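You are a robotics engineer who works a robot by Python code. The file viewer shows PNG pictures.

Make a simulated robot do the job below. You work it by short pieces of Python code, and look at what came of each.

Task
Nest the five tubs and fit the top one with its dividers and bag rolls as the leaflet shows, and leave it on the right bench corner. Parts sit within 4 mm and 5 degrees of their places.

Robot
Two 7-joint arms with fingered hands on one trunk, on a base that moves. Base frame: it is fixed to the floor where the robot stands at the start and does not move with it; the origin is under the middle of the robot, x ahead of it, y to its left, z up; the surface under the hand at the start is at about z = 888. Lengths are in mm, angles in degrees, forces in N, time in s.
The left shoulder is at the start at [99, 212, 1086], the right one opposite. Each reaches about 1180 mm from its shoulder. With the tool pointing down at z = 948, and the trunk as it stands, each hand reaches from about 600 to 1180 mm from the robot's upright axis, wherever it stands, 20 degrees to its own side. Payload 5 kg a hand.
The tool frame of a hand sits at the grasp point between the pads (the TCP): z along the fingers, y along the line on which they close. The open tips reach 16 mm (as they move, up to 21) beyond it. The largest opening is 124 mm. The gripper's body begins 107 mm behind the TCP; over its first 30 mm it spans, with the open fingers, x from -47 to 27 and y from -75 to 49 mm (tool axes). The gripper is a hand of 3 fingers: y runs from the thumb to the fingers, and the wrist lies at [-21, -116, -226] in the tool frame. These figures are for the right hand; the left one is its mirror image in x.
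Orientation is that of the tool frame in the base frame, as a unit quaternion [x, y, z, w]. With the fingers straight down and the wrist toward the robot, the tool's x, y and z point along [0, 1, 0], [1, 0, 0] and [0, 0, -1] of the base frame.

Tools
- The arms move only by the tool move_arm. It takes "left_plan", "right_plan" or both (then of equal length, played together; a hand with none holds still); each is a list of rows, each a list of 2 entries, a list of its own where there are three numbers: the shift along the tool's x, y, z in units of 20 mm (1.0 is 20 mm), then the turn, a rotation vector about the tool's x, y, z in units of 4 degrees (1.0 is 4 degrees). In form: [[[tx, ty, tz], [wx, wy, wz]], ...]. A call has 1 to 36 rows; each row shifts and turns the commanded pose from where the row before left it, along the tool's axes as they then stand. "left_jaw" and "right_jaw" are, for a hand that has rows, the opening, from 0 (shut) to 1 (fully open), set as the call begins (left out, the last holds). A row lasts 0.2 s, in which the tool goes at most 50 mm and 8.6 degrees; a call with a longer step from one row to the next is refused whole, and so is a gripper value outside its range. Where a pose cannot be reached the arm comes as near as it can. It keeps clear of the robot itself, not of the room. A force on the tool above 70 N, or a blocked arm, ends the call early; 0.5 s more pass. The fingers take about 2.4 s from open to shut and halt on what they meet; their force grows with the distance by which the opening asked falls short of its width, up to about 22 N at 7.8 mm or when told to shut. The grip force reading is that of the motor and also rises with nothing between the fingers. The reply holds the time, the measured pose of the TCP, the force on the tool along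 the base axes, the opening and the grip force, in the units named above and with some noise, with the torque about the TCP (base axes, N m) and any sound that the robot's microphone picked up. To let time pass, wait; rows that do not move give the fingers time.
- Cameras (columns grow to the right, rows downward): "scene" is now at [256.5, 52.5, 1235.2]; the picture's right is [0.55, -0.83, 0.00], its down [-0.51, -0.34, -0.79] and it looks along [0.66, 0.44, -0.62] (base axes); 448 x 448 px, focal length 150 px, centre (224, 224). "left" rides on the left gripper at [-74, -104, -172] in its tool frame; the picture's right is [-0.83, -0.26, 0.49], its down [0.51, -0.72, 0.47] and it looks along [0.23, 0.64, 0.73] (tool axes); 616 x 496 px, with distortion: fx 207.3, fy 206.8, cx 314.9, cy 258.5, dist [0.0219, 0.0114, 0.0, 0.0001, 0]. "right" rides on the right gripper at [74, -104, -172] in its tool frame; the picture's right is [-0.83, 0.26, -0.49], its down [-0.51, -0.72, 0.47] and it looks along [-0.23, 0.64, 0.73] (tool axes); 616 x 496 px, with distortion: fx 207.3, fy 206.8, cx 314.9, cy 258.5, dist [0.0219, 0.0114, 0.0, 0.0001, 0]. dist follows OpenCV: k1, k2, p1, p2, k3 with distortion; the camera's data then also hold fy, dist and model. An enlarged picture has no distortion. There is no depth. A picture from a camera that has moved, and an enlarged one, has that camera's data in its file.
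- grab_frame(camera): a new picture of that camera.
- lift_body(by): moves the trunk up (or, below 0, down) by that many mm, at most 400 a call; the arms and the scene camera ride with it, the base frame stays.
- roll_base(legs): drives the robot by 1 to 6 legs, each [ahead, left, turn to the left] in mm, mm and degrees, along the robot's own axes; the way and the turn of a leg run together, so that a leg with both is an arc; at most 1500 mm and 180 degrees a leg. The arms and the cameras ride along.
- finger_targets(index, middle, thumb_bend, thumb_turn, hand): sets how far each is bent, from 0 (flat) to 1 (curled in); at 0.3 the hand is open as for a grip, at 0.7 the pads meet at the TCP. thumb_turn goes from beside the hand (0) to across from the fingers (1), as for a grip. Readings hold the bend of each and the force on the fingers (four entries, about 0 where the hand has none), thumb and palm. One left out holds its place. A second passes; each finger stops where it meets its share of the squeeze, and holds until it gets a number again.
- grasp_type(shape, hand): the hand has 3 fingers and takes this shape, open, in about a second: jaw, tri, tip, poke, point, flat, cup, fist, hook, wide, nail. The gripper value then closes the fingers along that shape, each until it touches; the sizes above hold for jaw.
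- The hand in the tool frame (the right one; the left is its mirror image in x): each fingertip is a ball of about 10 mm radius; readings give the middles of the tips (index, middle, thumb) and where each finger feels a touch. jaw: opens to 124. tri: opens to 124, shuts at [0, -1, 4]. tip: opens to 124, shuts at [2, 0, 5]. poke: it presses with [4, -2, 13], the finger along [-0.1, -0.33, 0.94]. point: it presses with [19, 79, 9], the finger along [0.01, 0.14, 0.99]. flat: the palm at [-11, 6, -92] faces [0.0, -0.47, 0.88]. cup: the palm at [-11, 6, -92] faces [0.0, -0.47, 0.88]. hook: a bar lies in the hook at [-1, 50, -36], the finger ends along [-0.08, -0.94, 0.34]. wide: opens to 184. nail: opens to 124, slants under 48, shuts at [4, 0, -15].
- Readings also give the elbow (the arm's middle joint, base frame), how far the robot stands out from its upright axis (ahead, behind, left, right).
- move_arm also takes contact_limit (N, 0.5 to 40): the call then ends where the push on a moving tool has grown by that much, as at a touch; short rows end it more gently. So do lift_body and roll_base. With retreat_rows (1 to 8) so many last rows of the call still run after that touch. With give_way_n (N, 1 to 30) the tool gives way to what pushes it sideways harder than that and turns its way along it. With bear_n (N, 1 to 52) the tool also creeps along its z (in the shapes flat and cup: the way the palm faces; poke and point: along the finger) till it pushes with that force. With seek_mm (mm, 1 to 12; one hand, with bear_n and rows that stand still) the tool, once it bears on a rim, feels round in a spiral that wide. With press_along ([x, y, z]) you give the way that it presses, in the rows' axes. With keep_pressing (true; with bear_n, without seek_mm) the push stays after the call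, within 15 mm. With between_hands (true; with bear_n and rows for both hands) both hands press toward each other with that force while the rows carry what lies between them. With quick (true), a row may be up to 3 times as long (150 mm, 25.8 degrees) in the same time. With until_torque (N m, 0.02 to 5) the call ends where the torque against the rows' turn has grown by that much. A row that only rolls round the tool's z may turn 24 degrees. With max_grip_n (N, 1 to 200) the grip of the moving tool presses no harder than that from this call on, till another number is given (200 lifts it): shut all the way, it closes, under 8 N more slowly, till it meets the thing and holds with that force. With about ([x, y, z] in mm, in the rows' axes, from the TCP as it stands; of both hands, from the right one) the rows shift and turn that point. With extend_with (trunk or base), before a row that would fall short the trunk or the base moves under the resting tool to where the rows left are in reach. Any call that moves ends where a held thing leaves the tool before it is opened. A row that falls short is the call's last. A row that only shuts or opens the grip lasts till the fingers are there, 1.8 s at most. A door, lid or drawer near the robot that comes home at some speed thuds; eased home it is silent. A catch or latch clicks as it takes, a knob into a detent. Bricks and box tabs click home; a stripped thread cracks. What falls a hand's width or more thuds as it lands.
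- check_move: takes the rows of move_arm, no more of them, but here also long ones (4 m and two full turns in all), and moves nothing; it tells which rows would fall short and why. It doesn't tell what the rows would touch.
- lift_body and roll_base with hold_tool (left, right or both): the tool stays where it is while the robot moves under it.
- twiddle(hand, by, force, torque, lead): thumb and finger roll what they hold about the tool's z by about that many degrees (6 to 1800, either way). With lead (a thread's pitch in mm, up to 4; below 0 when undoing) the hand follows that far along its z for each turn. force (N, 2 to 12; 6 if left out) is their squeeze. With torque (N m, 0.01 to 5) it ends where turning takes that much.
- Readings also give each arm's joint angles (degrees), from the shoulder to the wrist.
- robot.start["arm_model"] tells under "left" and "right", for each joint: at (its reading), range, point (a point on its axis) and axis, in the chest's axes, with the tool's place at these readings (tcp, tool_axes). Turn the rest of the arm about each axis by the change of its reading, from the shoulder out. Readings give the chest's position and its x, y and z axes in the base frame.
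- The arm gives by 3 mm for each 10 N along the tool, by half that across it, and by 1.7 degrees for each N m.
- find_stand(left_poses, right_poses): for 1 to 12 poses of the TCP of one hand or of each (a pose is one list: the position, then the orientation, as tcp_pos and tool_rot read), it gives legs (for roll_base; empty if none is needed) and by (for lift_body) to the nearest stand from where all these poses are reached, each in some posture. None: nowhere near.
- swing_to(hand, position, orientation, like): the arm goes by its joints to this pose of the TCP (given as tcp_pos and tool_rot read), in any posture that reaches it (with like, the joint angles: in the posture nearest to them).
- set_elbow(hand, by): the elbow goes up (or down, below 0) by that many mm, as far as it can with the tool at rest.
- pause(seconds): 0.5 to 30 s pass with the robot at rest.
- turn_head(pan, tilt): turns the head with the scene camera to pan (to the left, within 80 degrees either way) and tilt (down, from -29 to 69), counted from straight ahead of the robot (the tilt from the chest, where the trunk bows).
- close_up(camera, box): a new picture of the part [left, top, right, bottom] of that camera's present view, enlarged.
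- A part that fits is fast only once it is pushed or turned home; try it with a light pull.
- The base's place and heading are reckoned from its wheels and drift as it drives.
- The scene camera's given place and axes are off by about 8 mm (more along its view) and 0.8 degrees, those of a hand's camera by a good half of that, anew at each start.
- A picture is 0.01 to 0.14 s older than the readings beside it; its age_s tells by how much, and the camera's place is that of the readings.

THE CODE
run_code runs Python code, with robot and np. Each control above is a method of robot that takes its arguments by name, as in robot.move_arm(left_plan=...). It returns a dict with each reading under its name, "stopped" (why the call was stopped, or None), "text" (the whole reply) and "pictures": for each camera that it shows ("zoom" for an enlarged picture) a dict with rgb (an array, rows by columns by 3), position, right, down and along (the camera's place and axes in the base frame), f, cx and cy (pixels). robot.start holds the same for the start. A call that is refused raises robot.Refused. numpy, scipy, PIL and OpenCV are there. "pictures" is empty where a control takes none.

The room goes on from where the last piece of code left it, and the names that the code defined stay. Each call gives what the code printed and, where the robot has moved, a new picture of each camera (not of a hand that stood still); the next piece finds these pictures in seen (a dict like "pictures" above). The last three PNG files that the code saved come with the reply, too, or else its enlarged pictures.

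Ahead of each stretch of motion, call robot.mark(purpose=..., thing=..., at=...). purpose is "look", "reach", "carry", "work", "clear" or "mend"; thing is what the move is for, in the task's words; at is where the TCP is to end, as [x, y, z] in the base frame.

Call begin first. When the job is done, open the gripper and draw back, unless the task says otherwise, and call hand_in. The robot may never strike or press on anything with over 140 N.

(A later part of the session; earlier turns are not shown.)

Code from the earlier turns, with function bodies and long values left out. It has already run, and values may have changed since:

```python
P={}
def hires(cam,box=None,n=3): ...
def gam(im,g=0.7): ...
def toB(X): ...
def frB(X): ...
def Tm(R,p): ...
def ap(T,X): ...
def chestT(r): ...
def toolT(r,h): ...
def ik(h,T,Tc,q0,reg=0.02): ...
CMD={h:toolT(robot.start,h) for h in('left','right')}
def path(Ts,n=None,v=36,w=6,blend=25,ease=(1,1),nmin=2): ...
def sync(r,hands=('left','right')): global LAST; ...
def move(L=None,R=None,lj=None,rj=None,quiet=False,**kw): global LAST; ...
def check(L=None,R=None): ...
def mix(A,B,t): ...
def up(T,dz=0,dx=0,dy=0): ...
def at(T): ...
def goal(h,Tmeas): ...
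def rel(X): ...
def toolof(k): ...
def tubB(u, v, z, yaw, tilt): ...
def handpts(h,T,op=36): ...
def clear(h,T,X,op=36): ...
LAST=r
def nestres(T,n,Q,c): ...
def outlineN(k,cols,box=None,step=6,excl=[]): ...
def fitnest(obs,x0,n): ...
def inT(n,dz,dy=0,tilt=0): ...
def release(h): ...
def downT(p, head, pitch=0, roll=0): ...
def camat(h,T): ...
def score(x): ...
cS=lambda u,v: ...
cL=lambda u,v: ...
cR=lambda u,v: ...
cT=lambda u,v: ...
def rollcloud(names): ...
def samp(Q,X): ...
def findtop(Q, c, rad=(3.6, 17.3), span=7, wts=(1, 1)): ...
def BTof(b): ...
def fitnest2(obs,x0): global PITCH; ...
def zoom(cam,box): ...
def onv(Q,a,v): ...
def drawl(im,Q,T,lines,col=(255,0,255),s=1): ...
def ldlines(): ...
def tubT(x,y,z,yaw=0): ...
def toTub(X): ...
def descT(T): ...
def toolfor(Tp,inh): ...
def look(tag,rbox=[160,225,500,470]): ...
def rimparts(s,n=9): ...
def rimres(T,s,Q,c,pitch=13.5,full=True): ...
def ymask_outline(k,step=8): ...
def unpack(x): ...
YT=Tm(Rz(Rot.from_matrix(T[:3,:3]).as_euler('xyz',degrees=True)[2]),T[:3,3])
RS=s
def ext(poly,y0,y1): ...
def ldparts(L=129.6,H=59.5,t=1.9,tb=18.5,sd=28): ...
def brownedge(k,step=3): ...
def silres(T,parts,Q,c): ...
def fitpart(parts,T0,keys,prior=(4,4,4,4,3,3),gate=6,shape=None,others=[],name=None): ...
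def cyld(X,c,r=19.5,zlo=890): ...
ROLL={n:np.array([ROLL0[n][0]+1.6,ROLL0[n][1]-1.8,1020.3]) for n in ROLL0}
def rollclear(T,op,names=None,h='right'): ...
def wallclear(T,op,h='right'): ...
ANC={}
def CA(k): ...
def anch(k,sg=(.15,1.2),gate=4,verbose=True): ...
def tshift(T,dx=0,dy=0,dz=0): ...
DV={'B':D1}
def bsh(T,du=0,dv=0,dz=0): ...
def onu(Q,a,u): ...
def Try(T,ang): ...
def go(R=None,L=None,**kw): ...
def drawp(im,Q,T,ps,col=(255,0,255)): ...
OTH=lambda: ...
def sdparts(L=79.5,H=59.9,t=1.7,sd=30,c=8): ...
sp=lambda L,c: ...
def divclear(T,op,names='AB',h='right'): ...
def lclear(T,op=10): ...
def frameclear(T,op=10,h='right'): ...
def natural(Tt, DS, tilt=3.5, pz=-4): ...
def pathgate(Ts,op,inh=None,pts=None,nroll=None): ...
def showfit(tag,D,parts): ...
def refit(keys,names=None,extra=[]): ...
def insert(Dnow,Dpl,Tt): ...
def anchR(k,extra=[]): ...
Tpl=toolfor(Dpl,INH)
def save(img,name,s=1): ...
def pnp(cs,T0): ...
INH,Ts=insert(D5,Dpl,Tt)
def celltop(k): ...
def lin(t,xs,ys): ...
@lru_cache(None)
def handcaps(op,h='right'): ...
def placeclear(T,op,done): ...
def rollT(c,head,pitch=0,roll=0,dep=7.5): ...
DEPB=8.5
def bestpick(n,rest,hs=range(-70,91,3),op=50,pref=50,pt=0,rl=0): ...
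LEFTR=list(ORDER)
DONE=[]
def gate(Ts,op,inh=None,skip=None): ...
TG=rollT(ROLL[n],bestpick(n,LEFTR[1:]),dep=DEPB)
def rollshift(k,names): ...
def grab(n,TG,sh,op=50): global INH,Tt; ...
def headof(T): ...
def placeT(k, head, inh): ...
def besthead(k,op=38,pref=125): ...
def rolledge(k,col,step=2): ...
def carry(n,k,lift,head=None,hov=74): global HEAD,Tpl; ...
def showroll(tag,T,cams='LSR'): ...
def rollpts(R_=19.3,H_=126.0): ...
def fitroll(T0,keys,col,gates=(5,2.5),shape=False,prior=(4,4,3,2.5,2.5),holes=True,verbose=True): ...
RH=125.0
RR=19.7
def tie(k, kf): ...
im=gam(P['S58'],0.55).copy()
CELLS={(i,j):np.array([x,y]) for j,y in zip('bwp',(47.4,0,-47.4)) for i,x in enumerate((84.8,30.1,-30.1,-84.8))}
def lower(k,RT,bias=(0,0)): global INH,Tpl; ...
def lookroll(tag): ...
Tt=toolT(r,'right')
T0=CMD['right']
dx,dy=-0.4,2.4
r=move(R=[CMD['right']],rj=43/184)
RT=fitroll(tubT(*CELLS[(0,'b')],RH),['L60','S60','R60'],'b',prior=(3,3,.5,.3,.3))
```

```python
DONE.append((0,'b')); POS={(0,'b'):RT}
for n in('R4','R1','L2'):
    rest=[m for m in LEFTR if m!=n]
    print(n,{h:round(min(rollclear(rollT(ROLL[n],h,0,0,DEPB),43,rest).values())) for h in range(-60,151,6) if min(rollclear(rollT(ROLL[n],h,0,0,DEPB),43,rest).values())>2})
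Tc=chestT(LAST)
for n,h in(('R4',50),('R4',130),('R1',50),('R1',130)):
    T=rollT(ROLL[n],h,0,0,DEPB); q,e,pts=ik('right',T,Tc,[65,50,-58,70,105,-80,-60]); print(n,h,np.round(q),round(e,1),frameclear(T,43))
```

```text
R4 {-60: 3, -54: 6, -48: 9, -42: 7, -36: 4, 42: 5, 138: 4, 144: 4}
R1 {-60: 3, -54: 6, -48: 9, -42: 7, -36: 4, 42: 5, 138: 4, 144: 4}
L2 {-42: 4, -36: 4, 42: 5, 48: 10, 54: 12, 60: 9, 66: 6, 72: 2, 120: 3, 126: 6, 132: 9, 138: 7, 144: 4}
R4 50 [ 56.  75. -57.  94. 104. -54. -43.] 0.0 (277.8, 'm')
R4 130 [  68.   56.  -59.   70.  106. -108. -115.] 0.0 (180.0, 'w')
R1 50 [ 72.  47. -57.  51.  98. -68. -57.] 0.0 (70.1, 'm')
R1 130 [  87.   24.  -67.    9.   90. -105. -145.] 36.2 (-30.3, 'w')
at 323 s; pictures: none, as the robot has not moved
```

```python
AX=np.array([-3.8,-0.3]); NAME={'b':'blue','w':'white','p':'pink'}; TAG=[60]
def newtag(): TAG[0]+=1; return str(TAG[0])
def toroll(n,head,col,pt=0,rl=0,via=None):
    global TG
    TG=rollT(ROLL[n],head,pt,rl,DEPB); sync(LAST,('right',)); T0=CMD['right']
    m1=mix(T0,TG,0.35); m1[2,3]=T0[2,3]+62; m2=mix(T0,TG,0.85); m2[2,3]=TG[2,3]+85
    way=[T0,up(T0,62),m1,m2 if via is None else bsh(m2,*via),up(TG,66),up(TG,34)]
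    Ts=path(way,v=44,w=7.6,blend=30,ease=(1.3,1.2)); g=gate(Ts,43)
    robot.mark(purpose='reach',thing=NAME[col]+' bag roll',at=at(TG))
    if min(g['roll'],g['frame'],g['left'])<4 or g['tub']<-1: print('GATED'); return None
    r=go(R=Ts,quiet=True)
    if r is None or r['stopped']: return None
    k='R'+newtag(); P[k]=hires('right',[190,200,450,440],2)
    o=rollshift(k,LEFTR); good=[v[0] for m,v in o.items() if v[1]>1.7]
    if n in o and o[n][1]>1.55 and (not good or np.linalg.norm(np.array(o[n][0])-np.median(good,0))<2): sh=np.array(o[n][0])
    elif good: sh=np.median(good,0)
    else: sh=None
    im=gam(P[k],0.5).copy()
    if sh is not None: drawl(im,CA(k),Tm(np.eye(3),frB(ROLL[n]+[*sh,0])),[np.array([[r_*np.cos(t),r_*np.sin(t),0] for t in np.linspace(0,6.3,30)]) for r_ in(3.6,17.5)])
    save(im,'b.png',0.6); print('shift',sh); return sh
def fetch(n,k,head,lift,op=45,phead=None,**kw):
    global RT,Tt
    sh=toroll(n,head,k[1],**kw)
    if sh is None: return
    if not grab(n,TG,sh,op): return
    INH[:3,3]+=[0,0.5,-1.5]
    Ts,g=carry(n,k,lift,phead)
    robot.mark(purpose='carry',thing=NAME[k[1]]+' bag roll',at=at(Tpl))
    if min(g.values())<4: print('GATED'); return
    r=go(R=Ts)
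    if r is None: return
    LEFTR.remove(n); t=newtag(); lookroll(t); Tt=toolT(r,'right')
    RT=fitroll(Tt@INH,['L'+t,'S'+t,'R'+t],k[1],gates=(6,3,2)); showroll(t,RT); print('in hand',np.round((np.linalg.inv(Tt)@RT)[:3,3],1))
fetch('R4',(1,'b'),43,[(0,0,150,0),(0,-90,185,0.15)],op=44)
```

```text
21 {'tub': 2.3, 'roll': 18.8, 'frame': 122.7, 'left': 244}
{'R4': ([-1.8, -1.8], 2.0), 'L2': ([2.3, 3.7], 1.3), 'R1': ([0.9, 4.5], 1.1), 'R5': ([-1.1, -1.7], 2.8), 'L3': ([0.9, -4.8], 1.4), 'L1': ([3.9, 4.1], 1.4), 'R0': ([-5.9, -2.4], 1.4), 'L4': ([-1.6, -1.8], 2.9), 'R3': ([1.8, -3.7], 1.1), 'R2': ([-5.1, -3.3], 1.4), 'L0': ([-2.0, 5.4], 1.6)}
shift [-1.8 -1.8]
at grasp err (tool) [ 1.4 -0.4 -1. ] w 43.2 ff [0.1, 0.0, 0.1, 0.0, 0.0, 0.0]
t 330.5 stopped: None | base [2196.4, 575.4, -163.8] out [784.0, 260.0, 726.0, 748.0] trunk [-563.0, 1.0]
  right tcp [1470.7, 857.6, 1017.2] off [ 1.44 -1.61  1.9 ] 0.4deg F [-0.4, -0.8, -0.4] M [0.02, 0.01, 0.04] w 32.0 gf 4.9 ff [1.1, 0.6, 0.1, 0.0, 1.8, 0.0]
    q [54.2, 76.2, -55.3, 96.6, 98.7, -51.4, -32.8] elbow [1892.3, 1185.2, 1298.0] tips [[9.1, 21.8, 4.8], [-15.9, 23.8, 5.6], [0.0, -29.2, 4.1]]
  * left_mean force [-0.23, -0.1, -0.1]
  * right_mean force [0.21, 0.13, 0.24]
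  * right_touch [[3.7, 15.3, 4.6], [-12.3, 15.6, 5.1], [-1.9, -21.5, 4.4]]
  * right joints allow a turn about the tool's z of [180.0, -150.0]
inh [-5.2 -0.  -3.1]
(1, 'b') heading 136 clear 7.1
27 {'tub': 52.5, 'roll': 4.5, 'frame': 103.7, 'left': 183, 'p-roll': 21.0, 'p-rim': 27.6, 'p-done': 16.0}
first rows [[0.0, 0.0, 6.0], [-0.0, -0.0, 22.0], [-0.0, -0.0, 50.0], [-0.0, -0.0, 90.0]]
t 336.4 stopped: None | base [2196.4, 575.4, -163.8] out [847.0, 260.0, 726.0, 281.0] trunk [-563.0, 1.0]
  right tcp [1602.4, 174.2, 1143.3] off [ 1.43 -0.58  2.41] 0.4deg F [-0.2, -0.2, -1.2] M [-0.01, 0.01, 0.01] w 29.3 gf 11.6 ff [4.8, 5.4, 0.0, 0.0, 10.1, 0.0]
    q [88.9, -1.2, -74.3, 52.1, 110.4, -92.6, -81.9] elbow [1691.1, 603.2, 1321.4] tips [[9.4, 22.1, 3.8], [-15.9, 23.8, 5.6], [-0.5, -27.0, 3.5]]
  * right_touch [[5.1, 15.8, 4.0], [-12.4, 18.0, 4.6], [-1.6, -18.9, 4.1]]
  * right joints allow a turn about the tool's z of [250.0, -40.0]
hand cam sees tub shifted [ 1.8  0.5 -0.7]
roll top [ 31.8  48.  203. ] bottom [34.  45.5 78. ]  [('L62', 70, 0.8), ('S62', 256, 0.46), ('R62', 148, 0.24)] [('S62', [-0.1, -0.4]), ('R62', [-0.0, -0.0])]
in hand [-4.5 -2.6 -6.1]
at 336 s; pictures: scene, right, b.png, a.png
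```

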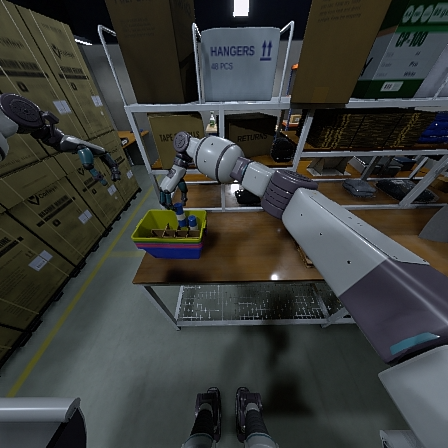

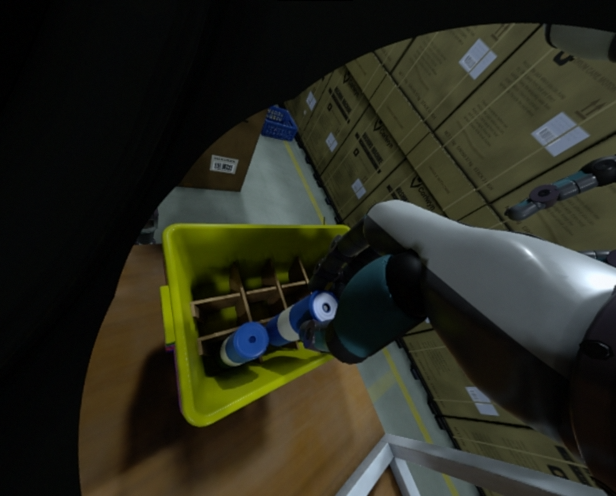

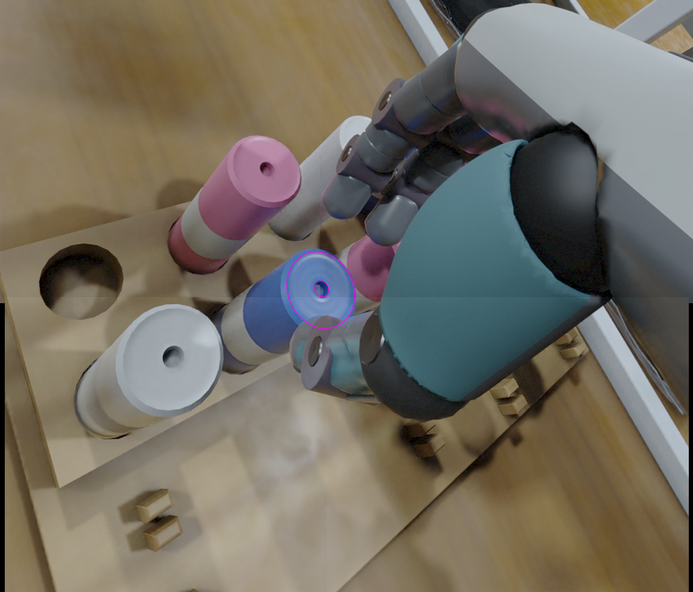

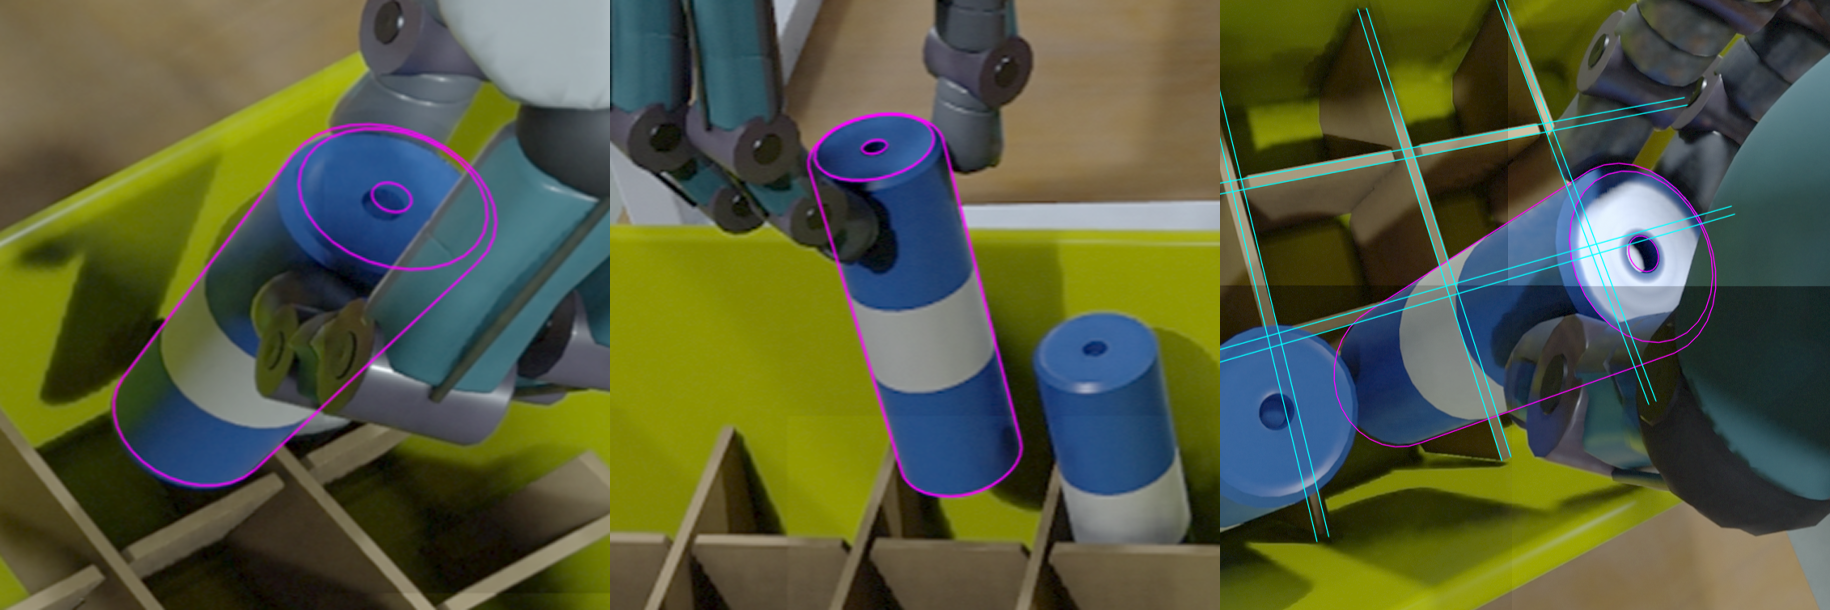

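```python
def lower(k,RT,bias=(0,0),zend=4):
    global INH,Tpl
    Tt=toolT(LAST,'right'); INH=np.linalg.inv(Tt)@RT; Tpl=tshift(placeT(k,HEAD,INH),*bias); G=goal('right',Tpl); T0=CMD['right']; s=np.sign(CELLS[k][1])
    print('finger room',round(placeclear(Tpl,40,DONE),1))
    Ts=path([T0,tshift(G,0,2.2*s,63),tshift(G,0,1.4*s,25),tshift(G,0,0.4*s,zend)],v=9,w=2,blend=4,ease=(0.7,0.8))
    return go(R=Ts,contact_limit=3,quiet=True)
def setdown(k,op=42,bias=(0,0)):
    global RT,Tt
    r=lower(k,RT,bias)
    if r is None: return
    t=newtag(); lookroll(t); Tt=toolT(r,'right'); pred=Tt@INH
    RT=fitroll(pred,['S'+t,'R'+t,'L'+t],k[1],prior=(3,3,2,.25,.25)); top=toTub(RT[:3,3]); bot=toTub(ap(RT,[0,0,-RH]))
    if r['stopped'] and top[2]>RH+2.5: showroll(t,RT); print('STOPPED HIGH'); return
    d=CELLS[k]+bias-(top[:2]*0.6+bot[:2]*0.4); print('trim',np.round(d,1),'drop',round(top[2]-RH,1))
    if np.abs(d).max()>4.5: showroll(t,RT); print('TOO FAR'); return
    T0=CMD['right']; h=top[2]-RH
    r=move(R=[tshift(T0,*d,min(0,2.5-h)),tshift(T0,*d,-h-0.5),tshift(T0,*d,-h-2.5)],contact_limit=2.5,quiet=True)
    if not r['stopped']: print('no touch felt',r['right_wrist_force'])
    robot.mark(purpose='clear',thing=NAME[k[1]]+' bag roll',at=at(up(CMD['right'],60)))
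    r=move(R=[CMD['right']],rj=op/184,quiet=True); print('released: w',r['right_grip_width'],'ff',r['right_finger forces'])
    t=newtag(); lookroll(t)
    RT=fitroll(tubT(*CELLS[k],RH),['S'+t,'R'+t,'L'+t],k[1],prior=(3,3,.5,.3,.3)); showroll(t,RT); DONE.append(k); POS[k]=RT
setdown((1,'b'))
```

```text
finger room 6.2
hand cam sees tub shifted [ 2.6 -2.2  0.5]
roll top [ 30.3  48.5 127.3] bottom [29.7 46.2  2.3]  [('S63', 76, 0.56), ('R63', 91, 1.21), ('L63', 26, 0.27)] [('S63', [-0.1, 0.1]), ('R63', [0.2, -0.2])]
trim [ 0.  -0.2] drop 2.3
t 341.3 stopped: stopped in row 3 (right hand): the force on the tool changed by as much as was asked; the commanded pose now lies on the row's line, as far along as the tool got | base [2196.4, 575.4, -163.8] out [844.0, 260.0, 726.0, 281.0] trunk [-562.0, 1.0]
  right tcp [1602.0, 173.7, 1065.3] off [0.47 0.59 3.33] 0.4deg F [-0.4, 0.0, 1.1] M [0.01, -0.01, 0.01] w 28.9 gf 12.0 ff [5.4, 7.2, 0.0, 0.1, 11.0, 0.0]
    q [84.3, -0.8, -76.2, 52.3, 107.6, -88.3, -85.8] elbow [1700.6, 605.5, 1281.1] tips [[8.2, 22.4, 4.6], [-15.9, 23.8, 5.6], [-0.4, -27.3, 3.7]]
  * right_touch [[3.6, 16.9, 5.0], [-13.9, 17.7, 5.5], [-1.9, -19.0, 4.6]]
  * right joints allow a turn about the tool's z of [250.0, -80.0]
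  * stopped in row 3 (right hand) the force on the tool changed by as much as was asked; the commanded pose now lies on the row's line, as far along as the tool got
released: w 41.8 ff [0.1, 0.1, 0.0, 0.0, 0.0, 0.0]
hand cam sees tub shifted [ 2.1 -1.9  0.2]
roll top [ 28.7  49.6 125. ] bottom [28.7 51.  -0. ]  [('S64', 77, 0.61), ('R64', 57, 0.38), ('L64', 27, 0.61)] [('S64', [-0.2, 0.3]), ('R64', [-0.1, -0.3])]
at 343 s; pictures: scene, right, a.png
```

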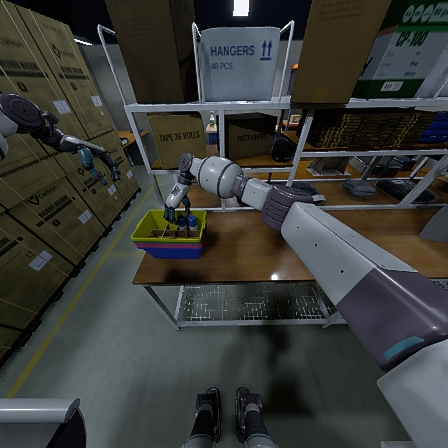

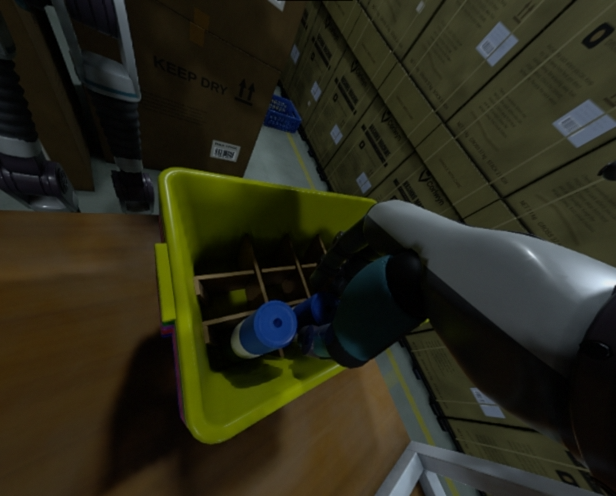

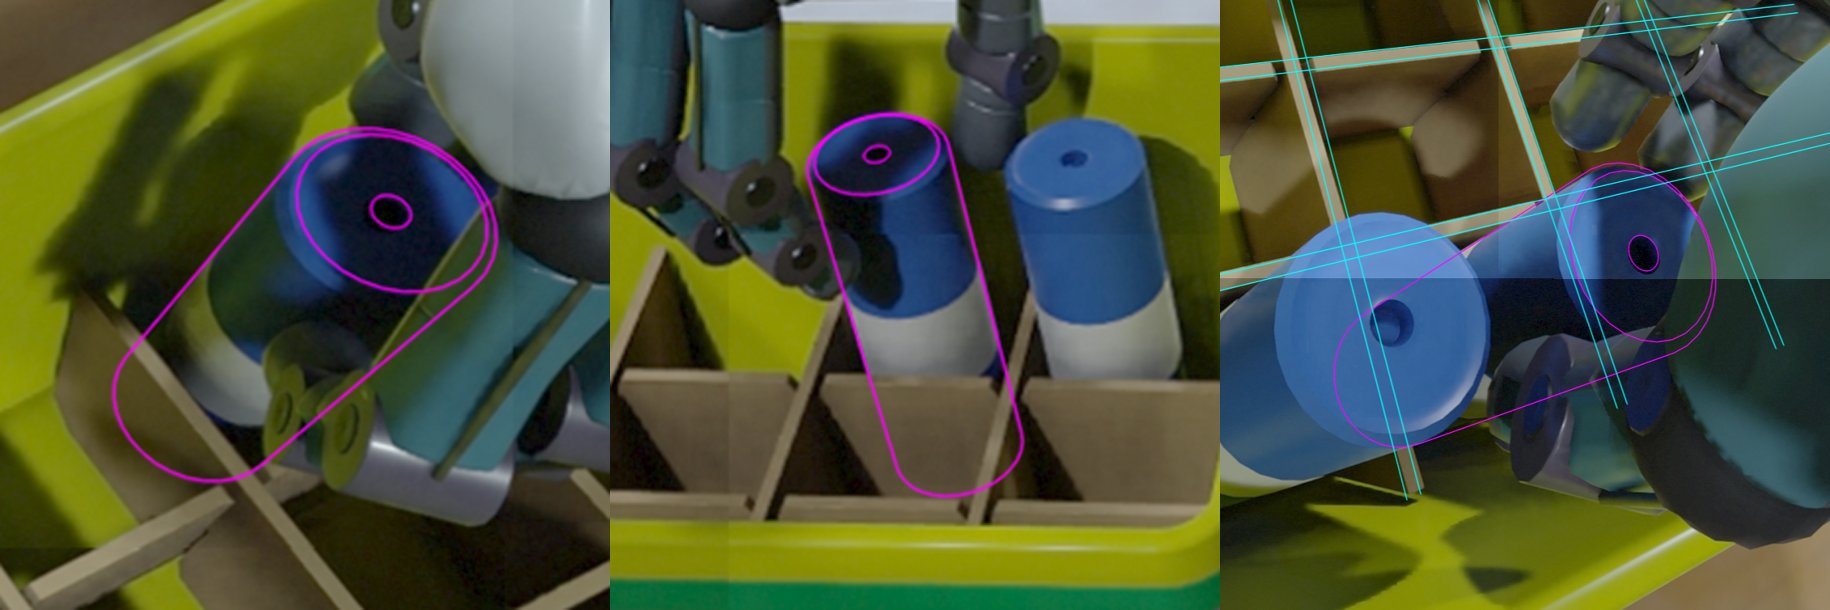

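```python
q0=LAST['right_joint angles']
for k,h in(((2,'b'),132),((3,'b'),140),((3,'w'),136),((3,'p'),128)):
    for dz in(0,158):
        T=up(rollT(celltop(k),h,0,0,DEPB),dz); q,e,pts=ik('right',T,Tc,q0); print(k,dz,np.round(q),round(e,1),lclear(T,40),frameclear(T,40),np.round(toB(ap(T,[-21,-116,-226]))),check(R=[T])[:60].replace('\n',' '))
```

```text
(2, 'b') 0 [ 85.  -9. -76.  41. 108. -87. -84.] 0.0 152 (104.5, 'w') [1091.  229. 1293.] every row is in reach right fingertips at the last pose, as 
(2, 'b') 158 [ 95. -10. -72.  41. 112. -94. -78.] 0.0 118 (104.5, 'w') [1091.  229. 1451.] every row is in reach right fingertips at the last pose, as 
(3, 'b') 0 [  91.  -23.  -89.   18.  121.  -90. -100.] 6.3 110 (92.6, 'w') [1079.  161. 1293.] right hand would fall short: row 1 (row 1: joint 2 at its en
(3, 'b') 158 [102. -23. -89.  18. 129. -97. -95.] 5.9 71 (92.6, 'w') [1079.  161. 1451.] right hand would fall short: row 1 (row 1: joint 2 at its en
(3, 'w') 0 [ 85. -14. -77.  42. 107. -87. -83.] 0.0 109 (144.5, 'w') [1131.  166. 1293.] every row is in reach right fingertips at the last pose, as 
(3, 'w') 158 [ 95. -14. -72.  42. 112. -94. -77.] 0.0 83 (144.5, 'w') [1131.  166. 1451.] every row is in reach right fingertips at the last pose, as 
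(3, 'p') 0 [ 83.  -7. -78.  60. 105. -78. -66.] 0.0 125 (202.3, 'w') [1188.  177. 1293.] every row is in reach right fingertips at the last pose, as 
(3, 'p') 158 [ 93.  -7. -73.  61. 110. -85. -60.] 0.0 104 (202.3, 'w') [1188.  177. 1451.] every row is in reach right fingertips at the last pose, as
at 343 s; pictures: scene
```

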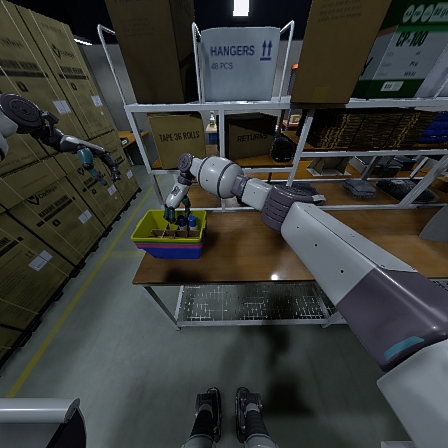

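```python
done3=DONE+[(2,'b')]
for pt in(0,-4):
  for rl in(0,-5,-8):
    for h in(130,136,142):
        T=Try(rollT(celltop((3,'b')),h,pt,0,9.5),rl); T[:3,3]+=frB(celltop((3,'b'))-[0,0,9.5])-ap(T,np.r_[AX,4.5]); q,e,pts=ik('right',T,Tc,q0); print(pt,rl,h,round(placeclear(T,40,done3),1),np.round(q[[1,3]]),round(e,1))
```

```text
0 0 130 2.3 [-19.  26.] 0.0
0 0 136 5.0 [-23.  18.] 2.1
0 0 142 4.1 [-23.  18.] 8.5
0 -5 130 2.2 [-13.  38.] 0.0
0 -5 136 5.9 [-16.  32.] 0.0
0 -5 142 4.9 [-21.  23.] 0.0
0 -8 130 1.5 [-11.  44.] 0.0
0 -8 136 5.2 [-13.  38.] 0.0
0 -8 142 5.5 [-16.  32.] 0.0
-4 0 130 0.1 [-19.  29.] 0.0
-4 0 136 3.0 [-23.  20.] 0.4
-4 0 142 6.3 [-23.  20.] 5.9
-4 -5 130 1.7 [-13.  40.] 0.0
-4 -5 136 4.7 [-16.  35.] 0.0
-4 -5 142 7.1 [-19.  28.] 0.0
-4 -8 130 2.4 [-11.  45.] 0.0
-4 -8 136 5.8 [-13.  40.] 0.0
-4 -8 142 7.6 [-16.  35.] 0.0
at 343 s; pictures: none, as the robot has not moved
```

```python
def grab(n,TG,sh,op=50):
    global INH,Tt
    TG=bsh(TG,sh[0],sh[1],0); G=goal('right',TG); T0=CMD['right']
    Ts=[mix(T0,up(G,27),.6)]+[up(G,z) for z in(24,13,5,1,0)]
    r=go(R=Ts,rj=op/184,quiet=True)
    Tt=toolT(r,'right'); e=np.linalg.inv(TG)@Tt; print('at grasp err (tool)',np.round(e[:3,3],1),'w',r['right_grip_width'],'ff',r['right_finger forces'])
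    if max(r['right_finger forces'])>1 or r['stopped'] or abs(e[2,3])>2.8: print('NOT CLOSED'); return False
    r=move(R=[G]*3,rj=0,quiet=True); Tt=toolT(r,'right'); print('grip w',r['right_grip_width'],'gf',r['right_grip_force'],r['right_finger forces'],r.get('right_touch'))
    INH=np.linalg.inv(Tt)@Tm(np.eye(3),frB(ROLL[n]+[sh[0],sh[1],0])); print('inh',np.round(INH[:3,3],1))
    return 25<r['right_grip_width']<36 and r['right_finger forces'][4]>3
fetch('L2',(2,'b'),53,[(0,0,55,0),(10,-150,165,0.25)],op=46,phead=130)
```

```text
21 {'tub': 1.9, 'roll': 18.8, 'frame': 109.3, 'left': 196}
{'L2': ([0.3, -0.3], 2.4), 'R1': ([0.3, -0.5], 1.6), 'L3': ([0.3, -0.3], 2.7), 'L1': ([3.8, -4.9], 1.4), 'R0': ([0.8, -0.7], 2.5), 'R3': ([-1.0, 0.3], 1.9), 'R2': ([0.3, -0.5], 2.1), 'L0': ([-3.6, 5.6], 1.3)}
shift [ 0.3 -0.3]
at grasp err (tool) [-0.1 -1.9  0.2] w 44.5 ff [0.0, 0.1, 0.1, 0.0, 0.0, 0.1]
grip w 31.3 gf 9.1 [3.0, 3.9, 0.0, 0.0, 7.3, 0.0] [[5.6, 17.0, 5.9], [-13.2, 17.9, 5.3], [-1.2, -17.8, 4.1]]
inh [-3.8  1.6 -4. ]
25 {'tub': 51.7, 'roll': 15.2, 'frame': 106.4, 'left': 122, 'p-roll': 24.5, 'p-rim': 27.4, 'p-done': 20.4}
first rows [[0.0, -0.0, 6.0], [-0.0, 0.0, 23.0], [0.0, -5.0, 49.0], [2.0, -29.0, 77.0]]
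t 355.9 stopped: None | base [2196.4, 575.4, -163.8] out [846.0, 260.0, 726.0, 285.0] trunk [-562.0, 1.0]
  right tcp [1613.5, 116.1, 1142.8] off [-0.37  0.33  2.82] 0.2deg F [-0.7, 0.7, -0.6] M [-0.02, -0.01, -0.01] w 31.8 gf 12.0 ff [5.8, 5.5, 0.0, 0.0, 10.9, 0.0]
    q [93.3, -7.1, -83.7, 44.1, 119.4, -84.9, -80.4] elbow [1709.2, 557.8, 1354.0] tips [[8.5, 23.5, 4.0], [-15.6, 26.2, 4.7], [0.1, -26.1, 3.1]]
  * right_touch [[5.6, 17.3, 3.6], [-12.6, 18.5, 6.0], [-1.0, -18.4, 2.9]]
  * right joints allow a turn about the tool's z of [210.0, -20.0]
hand cam sees tub shifted [ 0.3 -0.4  0.3]
roll top [-29.4  49.1 201.5] bottom [-29.   48.4  76.5]  [('L66', 96, 0.3), ('S66', 185, 0.54), ('R66', 208, 0.23)] [('S66', [0.4, 1.1]), ('R66', [0.4, -0.2])]
in hand [-4.6  0.9 -5.1]
at 356 s; pictures: scene, right, b.png, a.png
```

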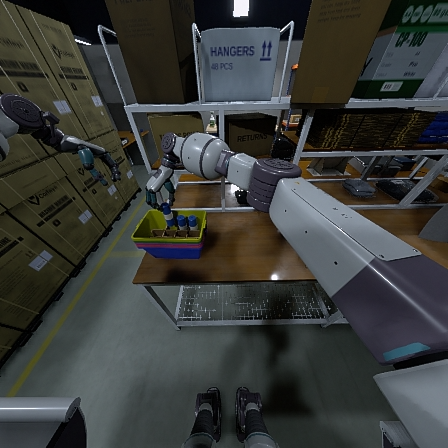

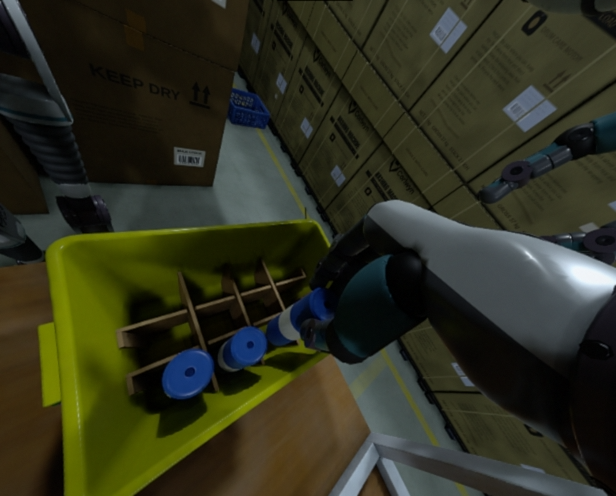

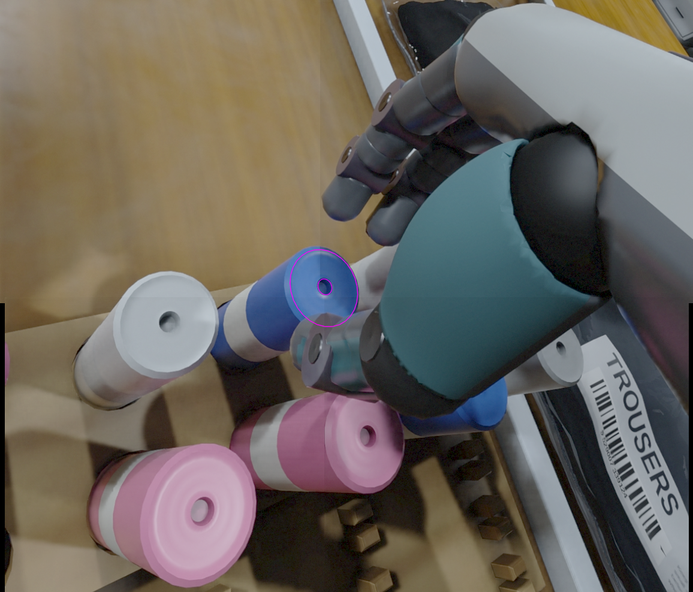

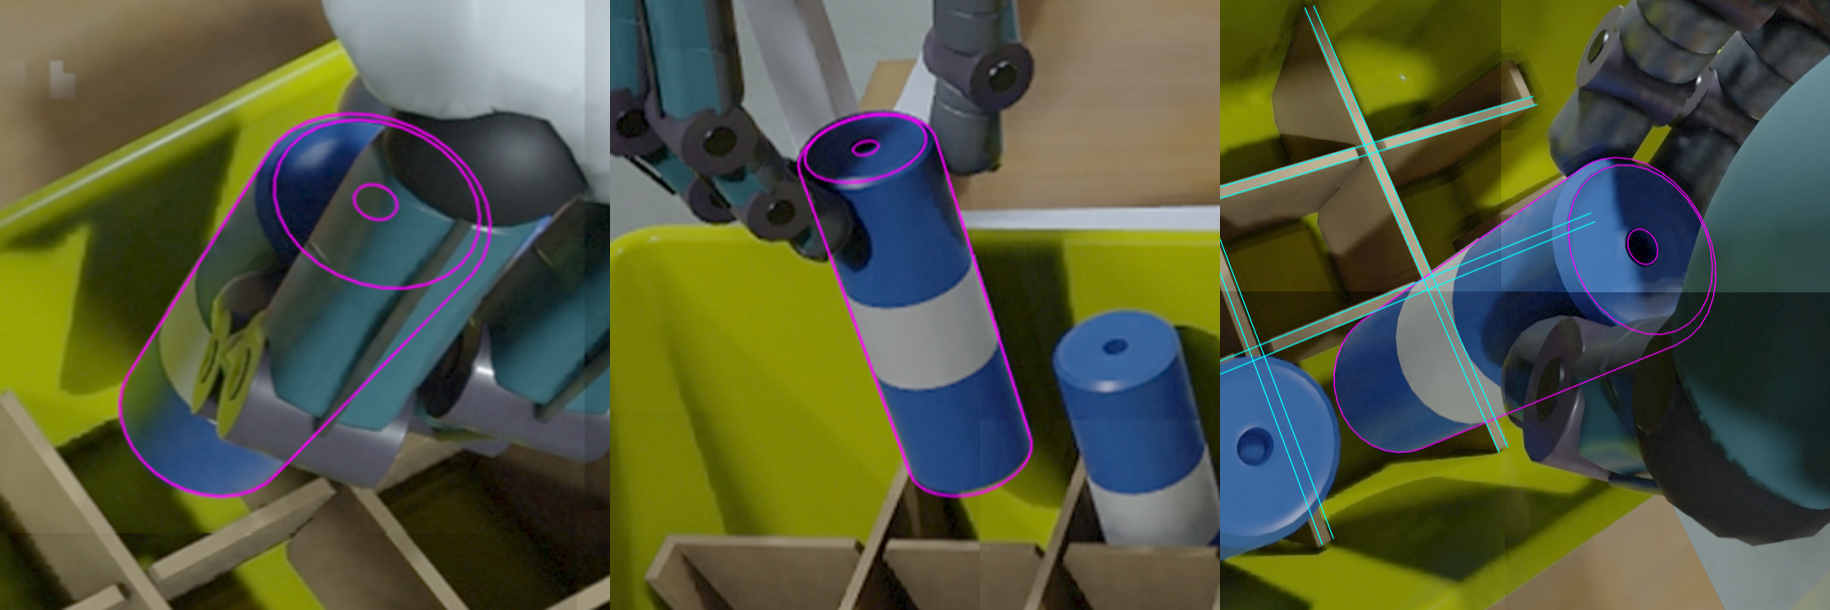

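```python
setdown((2,'b'))
```

```text
finger room 6.5
hand cam sees tub shifted [-1.7 -1.3  0.8]
roll top [-28.7  46.6 129.9] bottom [-29.2  44.6   4.9]  [('S67', 141, 0.56), ('R67', 51, 0.61), ('L67', 23, 0.6)] [('S67', [1.0, 0.3]), ('R67', [1.4, -0.2])]
trim [-1.2  1.6] drop 4.9
t 361.1 stopped: stopped in row 3 (right hand): the force on the tool changed by as much as was asked; the commanded pose now lies on the row's line, as far along as the tool got | base [2196.4, 575.4, -163.8] out [845.0, 260.0, 726.0, 286.0] trunk [-562.0, 1.0]
  right tcp [1614.7, 114.5, 1064.4] off [0.7  0.66 4.29] 0.4deg F [0.2, 0.1, 0.4] M [0.02, -0.04, 0.03] w 32.1 gf 12.4 ff [5.0, 5.6, 0.0, 0.0, 10.7, 0.1]
    q [88.7, -7.4, -85.3, 43.2, 117.1, -81.7, -83.7] elbow [1716.0, 555.6, 1312.7] tips [[8.5, 23.5, 4.0], [-16.5, 25.8, 5.6], [0.1, -26.1, 3.1]]
  * right_touch [[4.3, 17.0, 4.2], [-12.7, 18.7, 4.4], [-1.1, -18.3, 2.9]]
  * right joints allow a turn about the tool's z of [210.0, -20.0]
  * stopped in row 3 (right hand) the force on the tool changed by as much as was asked; the commanded pose now lies on the row's line, as far along as the tool got
released: w 42.4 ff [0.0, 0.0, 0.0, 0.0, 0.0, 0.0]
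hand cam sees tub shifted [-0.8 -0.4  1. ]
roll top [-29.6  47.9 124.2] bottom [-30.7  45.8  -0.7]  [('S68', 112, 0.3), ('R68', 89, 0.71), ('L68', 37, 1.45)] [('S68', [1.8, 0.3]), ('R68', [1.2, 0.1])]
at 362 s; pictures: scene, right, a.png
```

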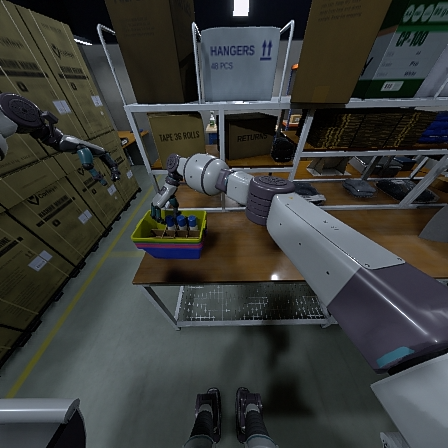

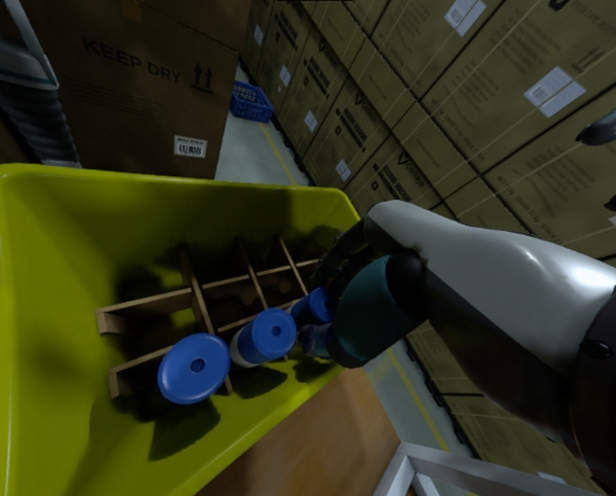

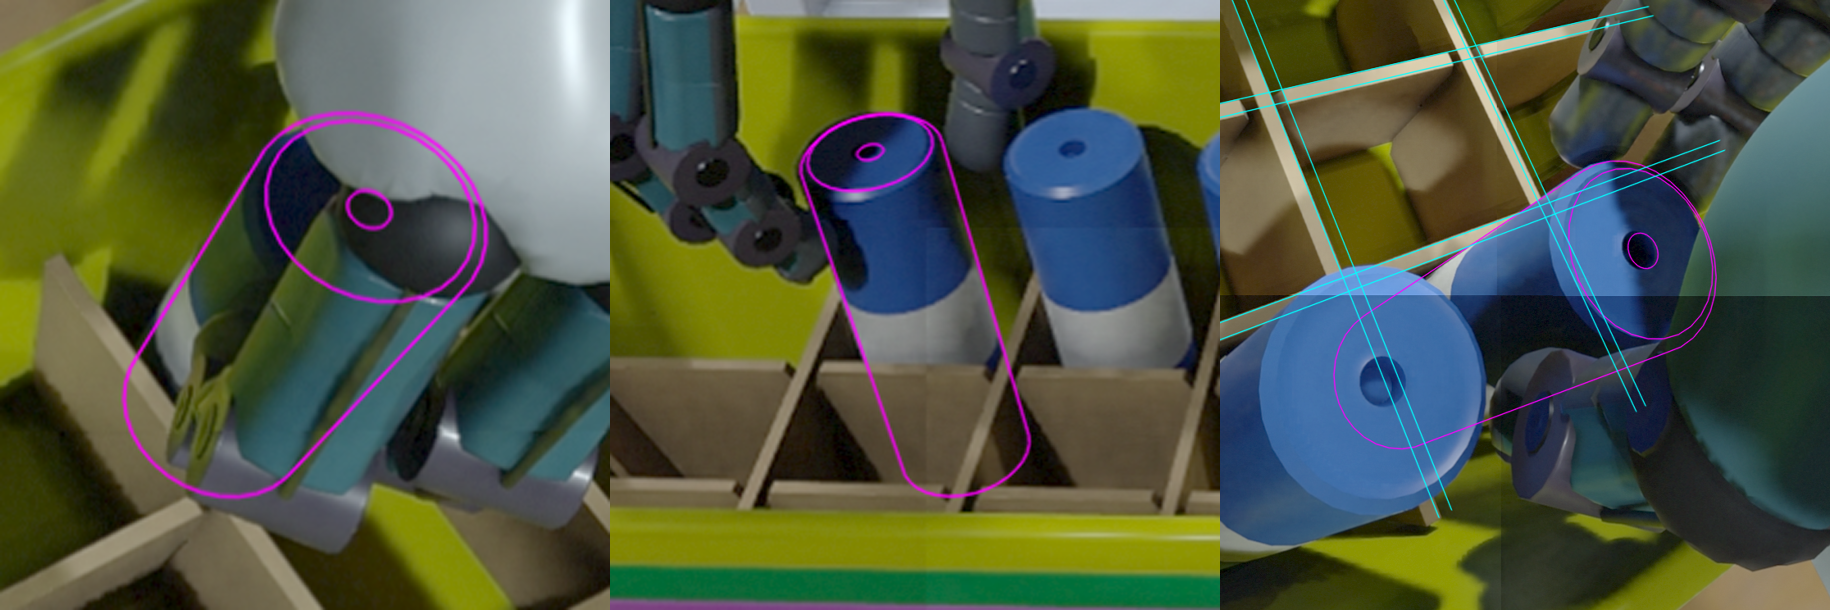

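```python
rest=[m for m in LEFTR if m!='R1']
sc={h:min(rollclear(rollT(ROLL['R1'],h,0,-7,DEPB),44,rest).values()) for h in range(34,54,2)}; print(sc); h=max(sc,key=sc.get)
if sc[h]>3.5: fetch('R1',(3,'b'),h,[(0,0,150,0),(25,-90,185,0.15)],op=44,phead=137,rl=-7)
```

```text
{34: 1.2, 36: 2.5, 38: 3.9, 40: 4.3, 42: 2.9, 44: 1.6, 46: 0.3, 48: -0.9, 50: -2.1, 52: -3.2}
24 {'tub': 3.2, 'roll': 17.6, 'frame': 69.6, 'left': 135}
{'R1': ([-0.8, -1.4], 2.4), 'L1': ([-0.8, -1.4], 2.7), 'R0': ([0.5, -4.5], 1.5), 'R2': ([-0.1, -1.0], 2.7), 'L0': ([-1.3, -1.7], 2.2)}
shift [-0.8 -1.4]
at grasp err (tool) [-0.   0.2  1.1] w 44.1 ff [0.1, 0.1, 0.1, 0.1, 0.1, 0.0]
grip w 32.6 gf 9.1 [4.4, 2.6, 0.0, 0.1, 7.7, 0.0] [[6.0, 17.8, 5.3], [-12.6, 17.2, 3.4], [-1.2, -19.3, 3.8]]
inh [-4.9 -0.4 -5. ]
30 {'tub': 49.5, 'roll': 5.4, 'frame': 72.4, 'left': 83, 'p-roll': 21.3, 'p-rim': 27.8, 'p-done': 15.8}
first rows [[0.0, 0.0, 6.0], [-0.0, -0.0, 22.0], [0.0, -0.0, 51.0], [0.0, -0.0, 90.0]]
t 377.3 stopped: None | base [2196.4, 575.4, -163.8] out [836.0, 260.0, 726.0, 291.0] trunk [-562.0, 1.0]
  right tcp [1629.7, 62.4, 1139.1] off [1.33 0.29 0.7 ] 0.2deg F [0.4, 0.5, -0.2] M [0.01, 0.0, 0.0] w 31.4 gf 12.2 ff [6.2, 4.6, 0.1, 0.0, 10.2, 0.0]
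    q [93.9, -13.4, -84.5, 37.4, 119.9, -83.6, -90.8] elbow [1737.8, 511.1, 1357.7] tips [[8.6, 23.8, 3.6], [-16.2, 24.6, 4.4], [-1.3, -26.7, 3.0]]
  * right_touch [[5.7, 16.8, 5.0], [-12.1, 17.6, 4.0], [-0.8, -18.1, 3.4]]
  * right joints allow a turn about the tool's z of [200.0, -10.0]
hand cam sees tub shifted [-0.1 -1.5 -0.3]
roll top [-84.7  46.6 199.4] bottom [-83.1  47.5  74.4]  [('L70', 96, 0.54), ('S70', 220, 0.33), ('R70', 282, 0.28)] [('S70', [0.4, 0.3]), ('R70', [0.4, -0.4])]
in hand [-5.1 -0.4 -6.2]
at 377 s; pictures: scene, right, b.png, a.png
```

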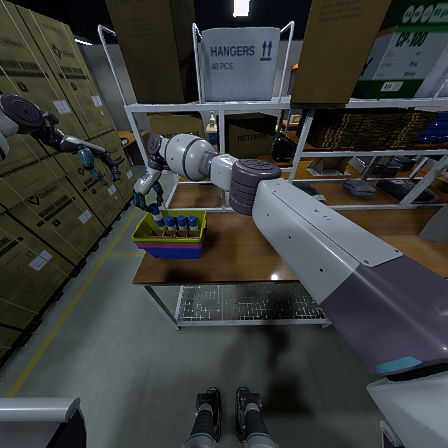

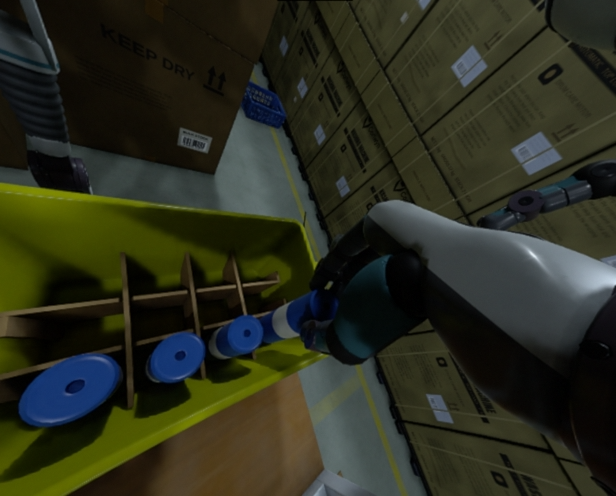

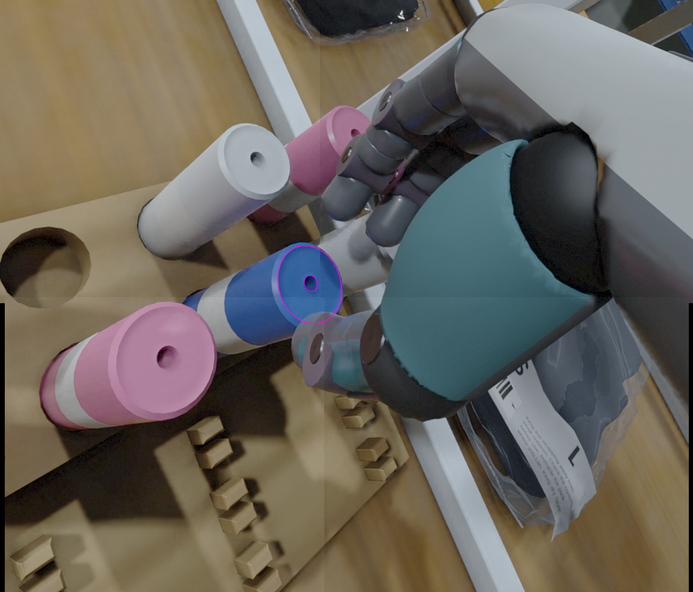

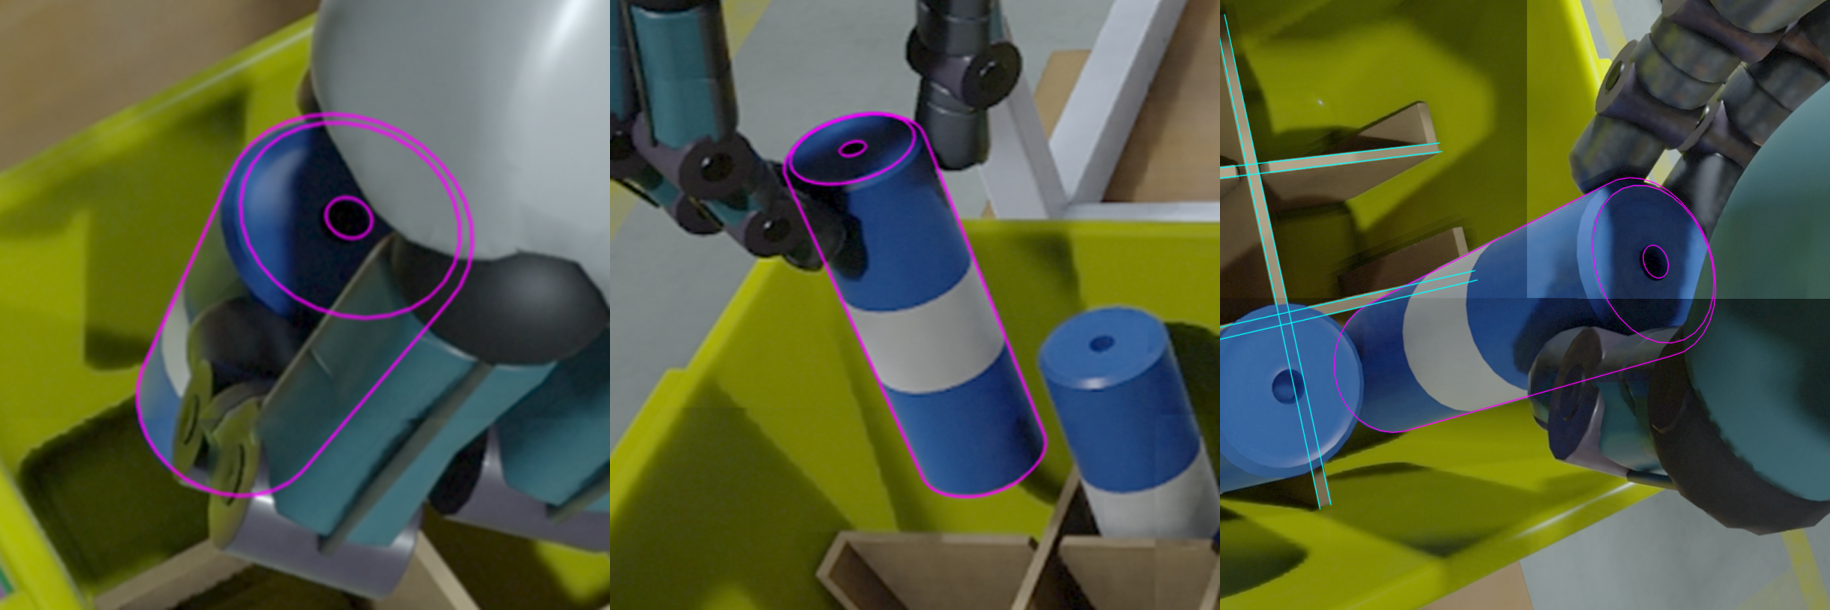

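```python
setdown((3,'b'),op=41)
```

```text
finger room 5.8
hand cam sees tub shifted [ 0.1  0.5 -1. ]
roll top [-85.8  48.1 130.2] bottom [-84.3  47.    5.3]  [('S71', 157, 0.52), ('R71', 152, 0.53), ('L71', 41, 0.27)] [('S71', [-0.1, -0.2]), ('R71', [2.1, -0.4])]
trim [ 0.4 -0.3] drop 5.2
t 381.9 stopped: stopped in row 3 (right hand): the force on the tool changed by as much as was asked; the commanded pose now lies on the row's line, as far along as the tool got | base [2196.4, 575.4, -163.8] out [840.0, 260.0, 726.0, 292.0] trunk [-561.0, 2.0]
  right tcp [1627.9, 61.6, 1063.2] off [ 0.4  -0.5   2.99] 0.2deg F [-0.6, 0.5, 1.1] M [0.0, 0.01, -0.01] w 31.3 gf 12.3 ff [6.3, 4.7, 0.1, 0.1, 10.4, 0.1]
    q [89.6, -14.2, -86.8, 34.7, 119.6, -80.8, -94.9] elbow [1741.7, 503.9, 1320.0] tips [[8.6, 23.8, 3.6], [-16.2, 24.6, 4.4], [-1.3, -26.7, 3.0]]
  * right_touch [[6.5, 17.3, 5.2], [-12.1, 17.3, 4.0], [-1.0, -18.7, 2.8]]
  * right joints allow a turn about the tool's z of [60.0, -10.0]
  * stopped in row 3 (right hand) the force on the tool changed by as much as was asked; the commanded pose now lies on the row's line, as far along as the tool got
released: w 41.4 ff [0.0, 0.0, 0.0, 0.0, 0.0, 0.1]
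hand cam sees tub shifted [-0.3 -1.   0.4]
roll top [-84.   48.2 124.8] bottom [-83.3  47.3  -0.2]  [('S72', 170, 0.54), ('R72', 170, 0.52), ('L72', 36, 0.28)] [('S72', [0.0, -0.1]), ('R72', [2.1, -0.5])]
at 383 s; pictures: scene, right, a.png
```

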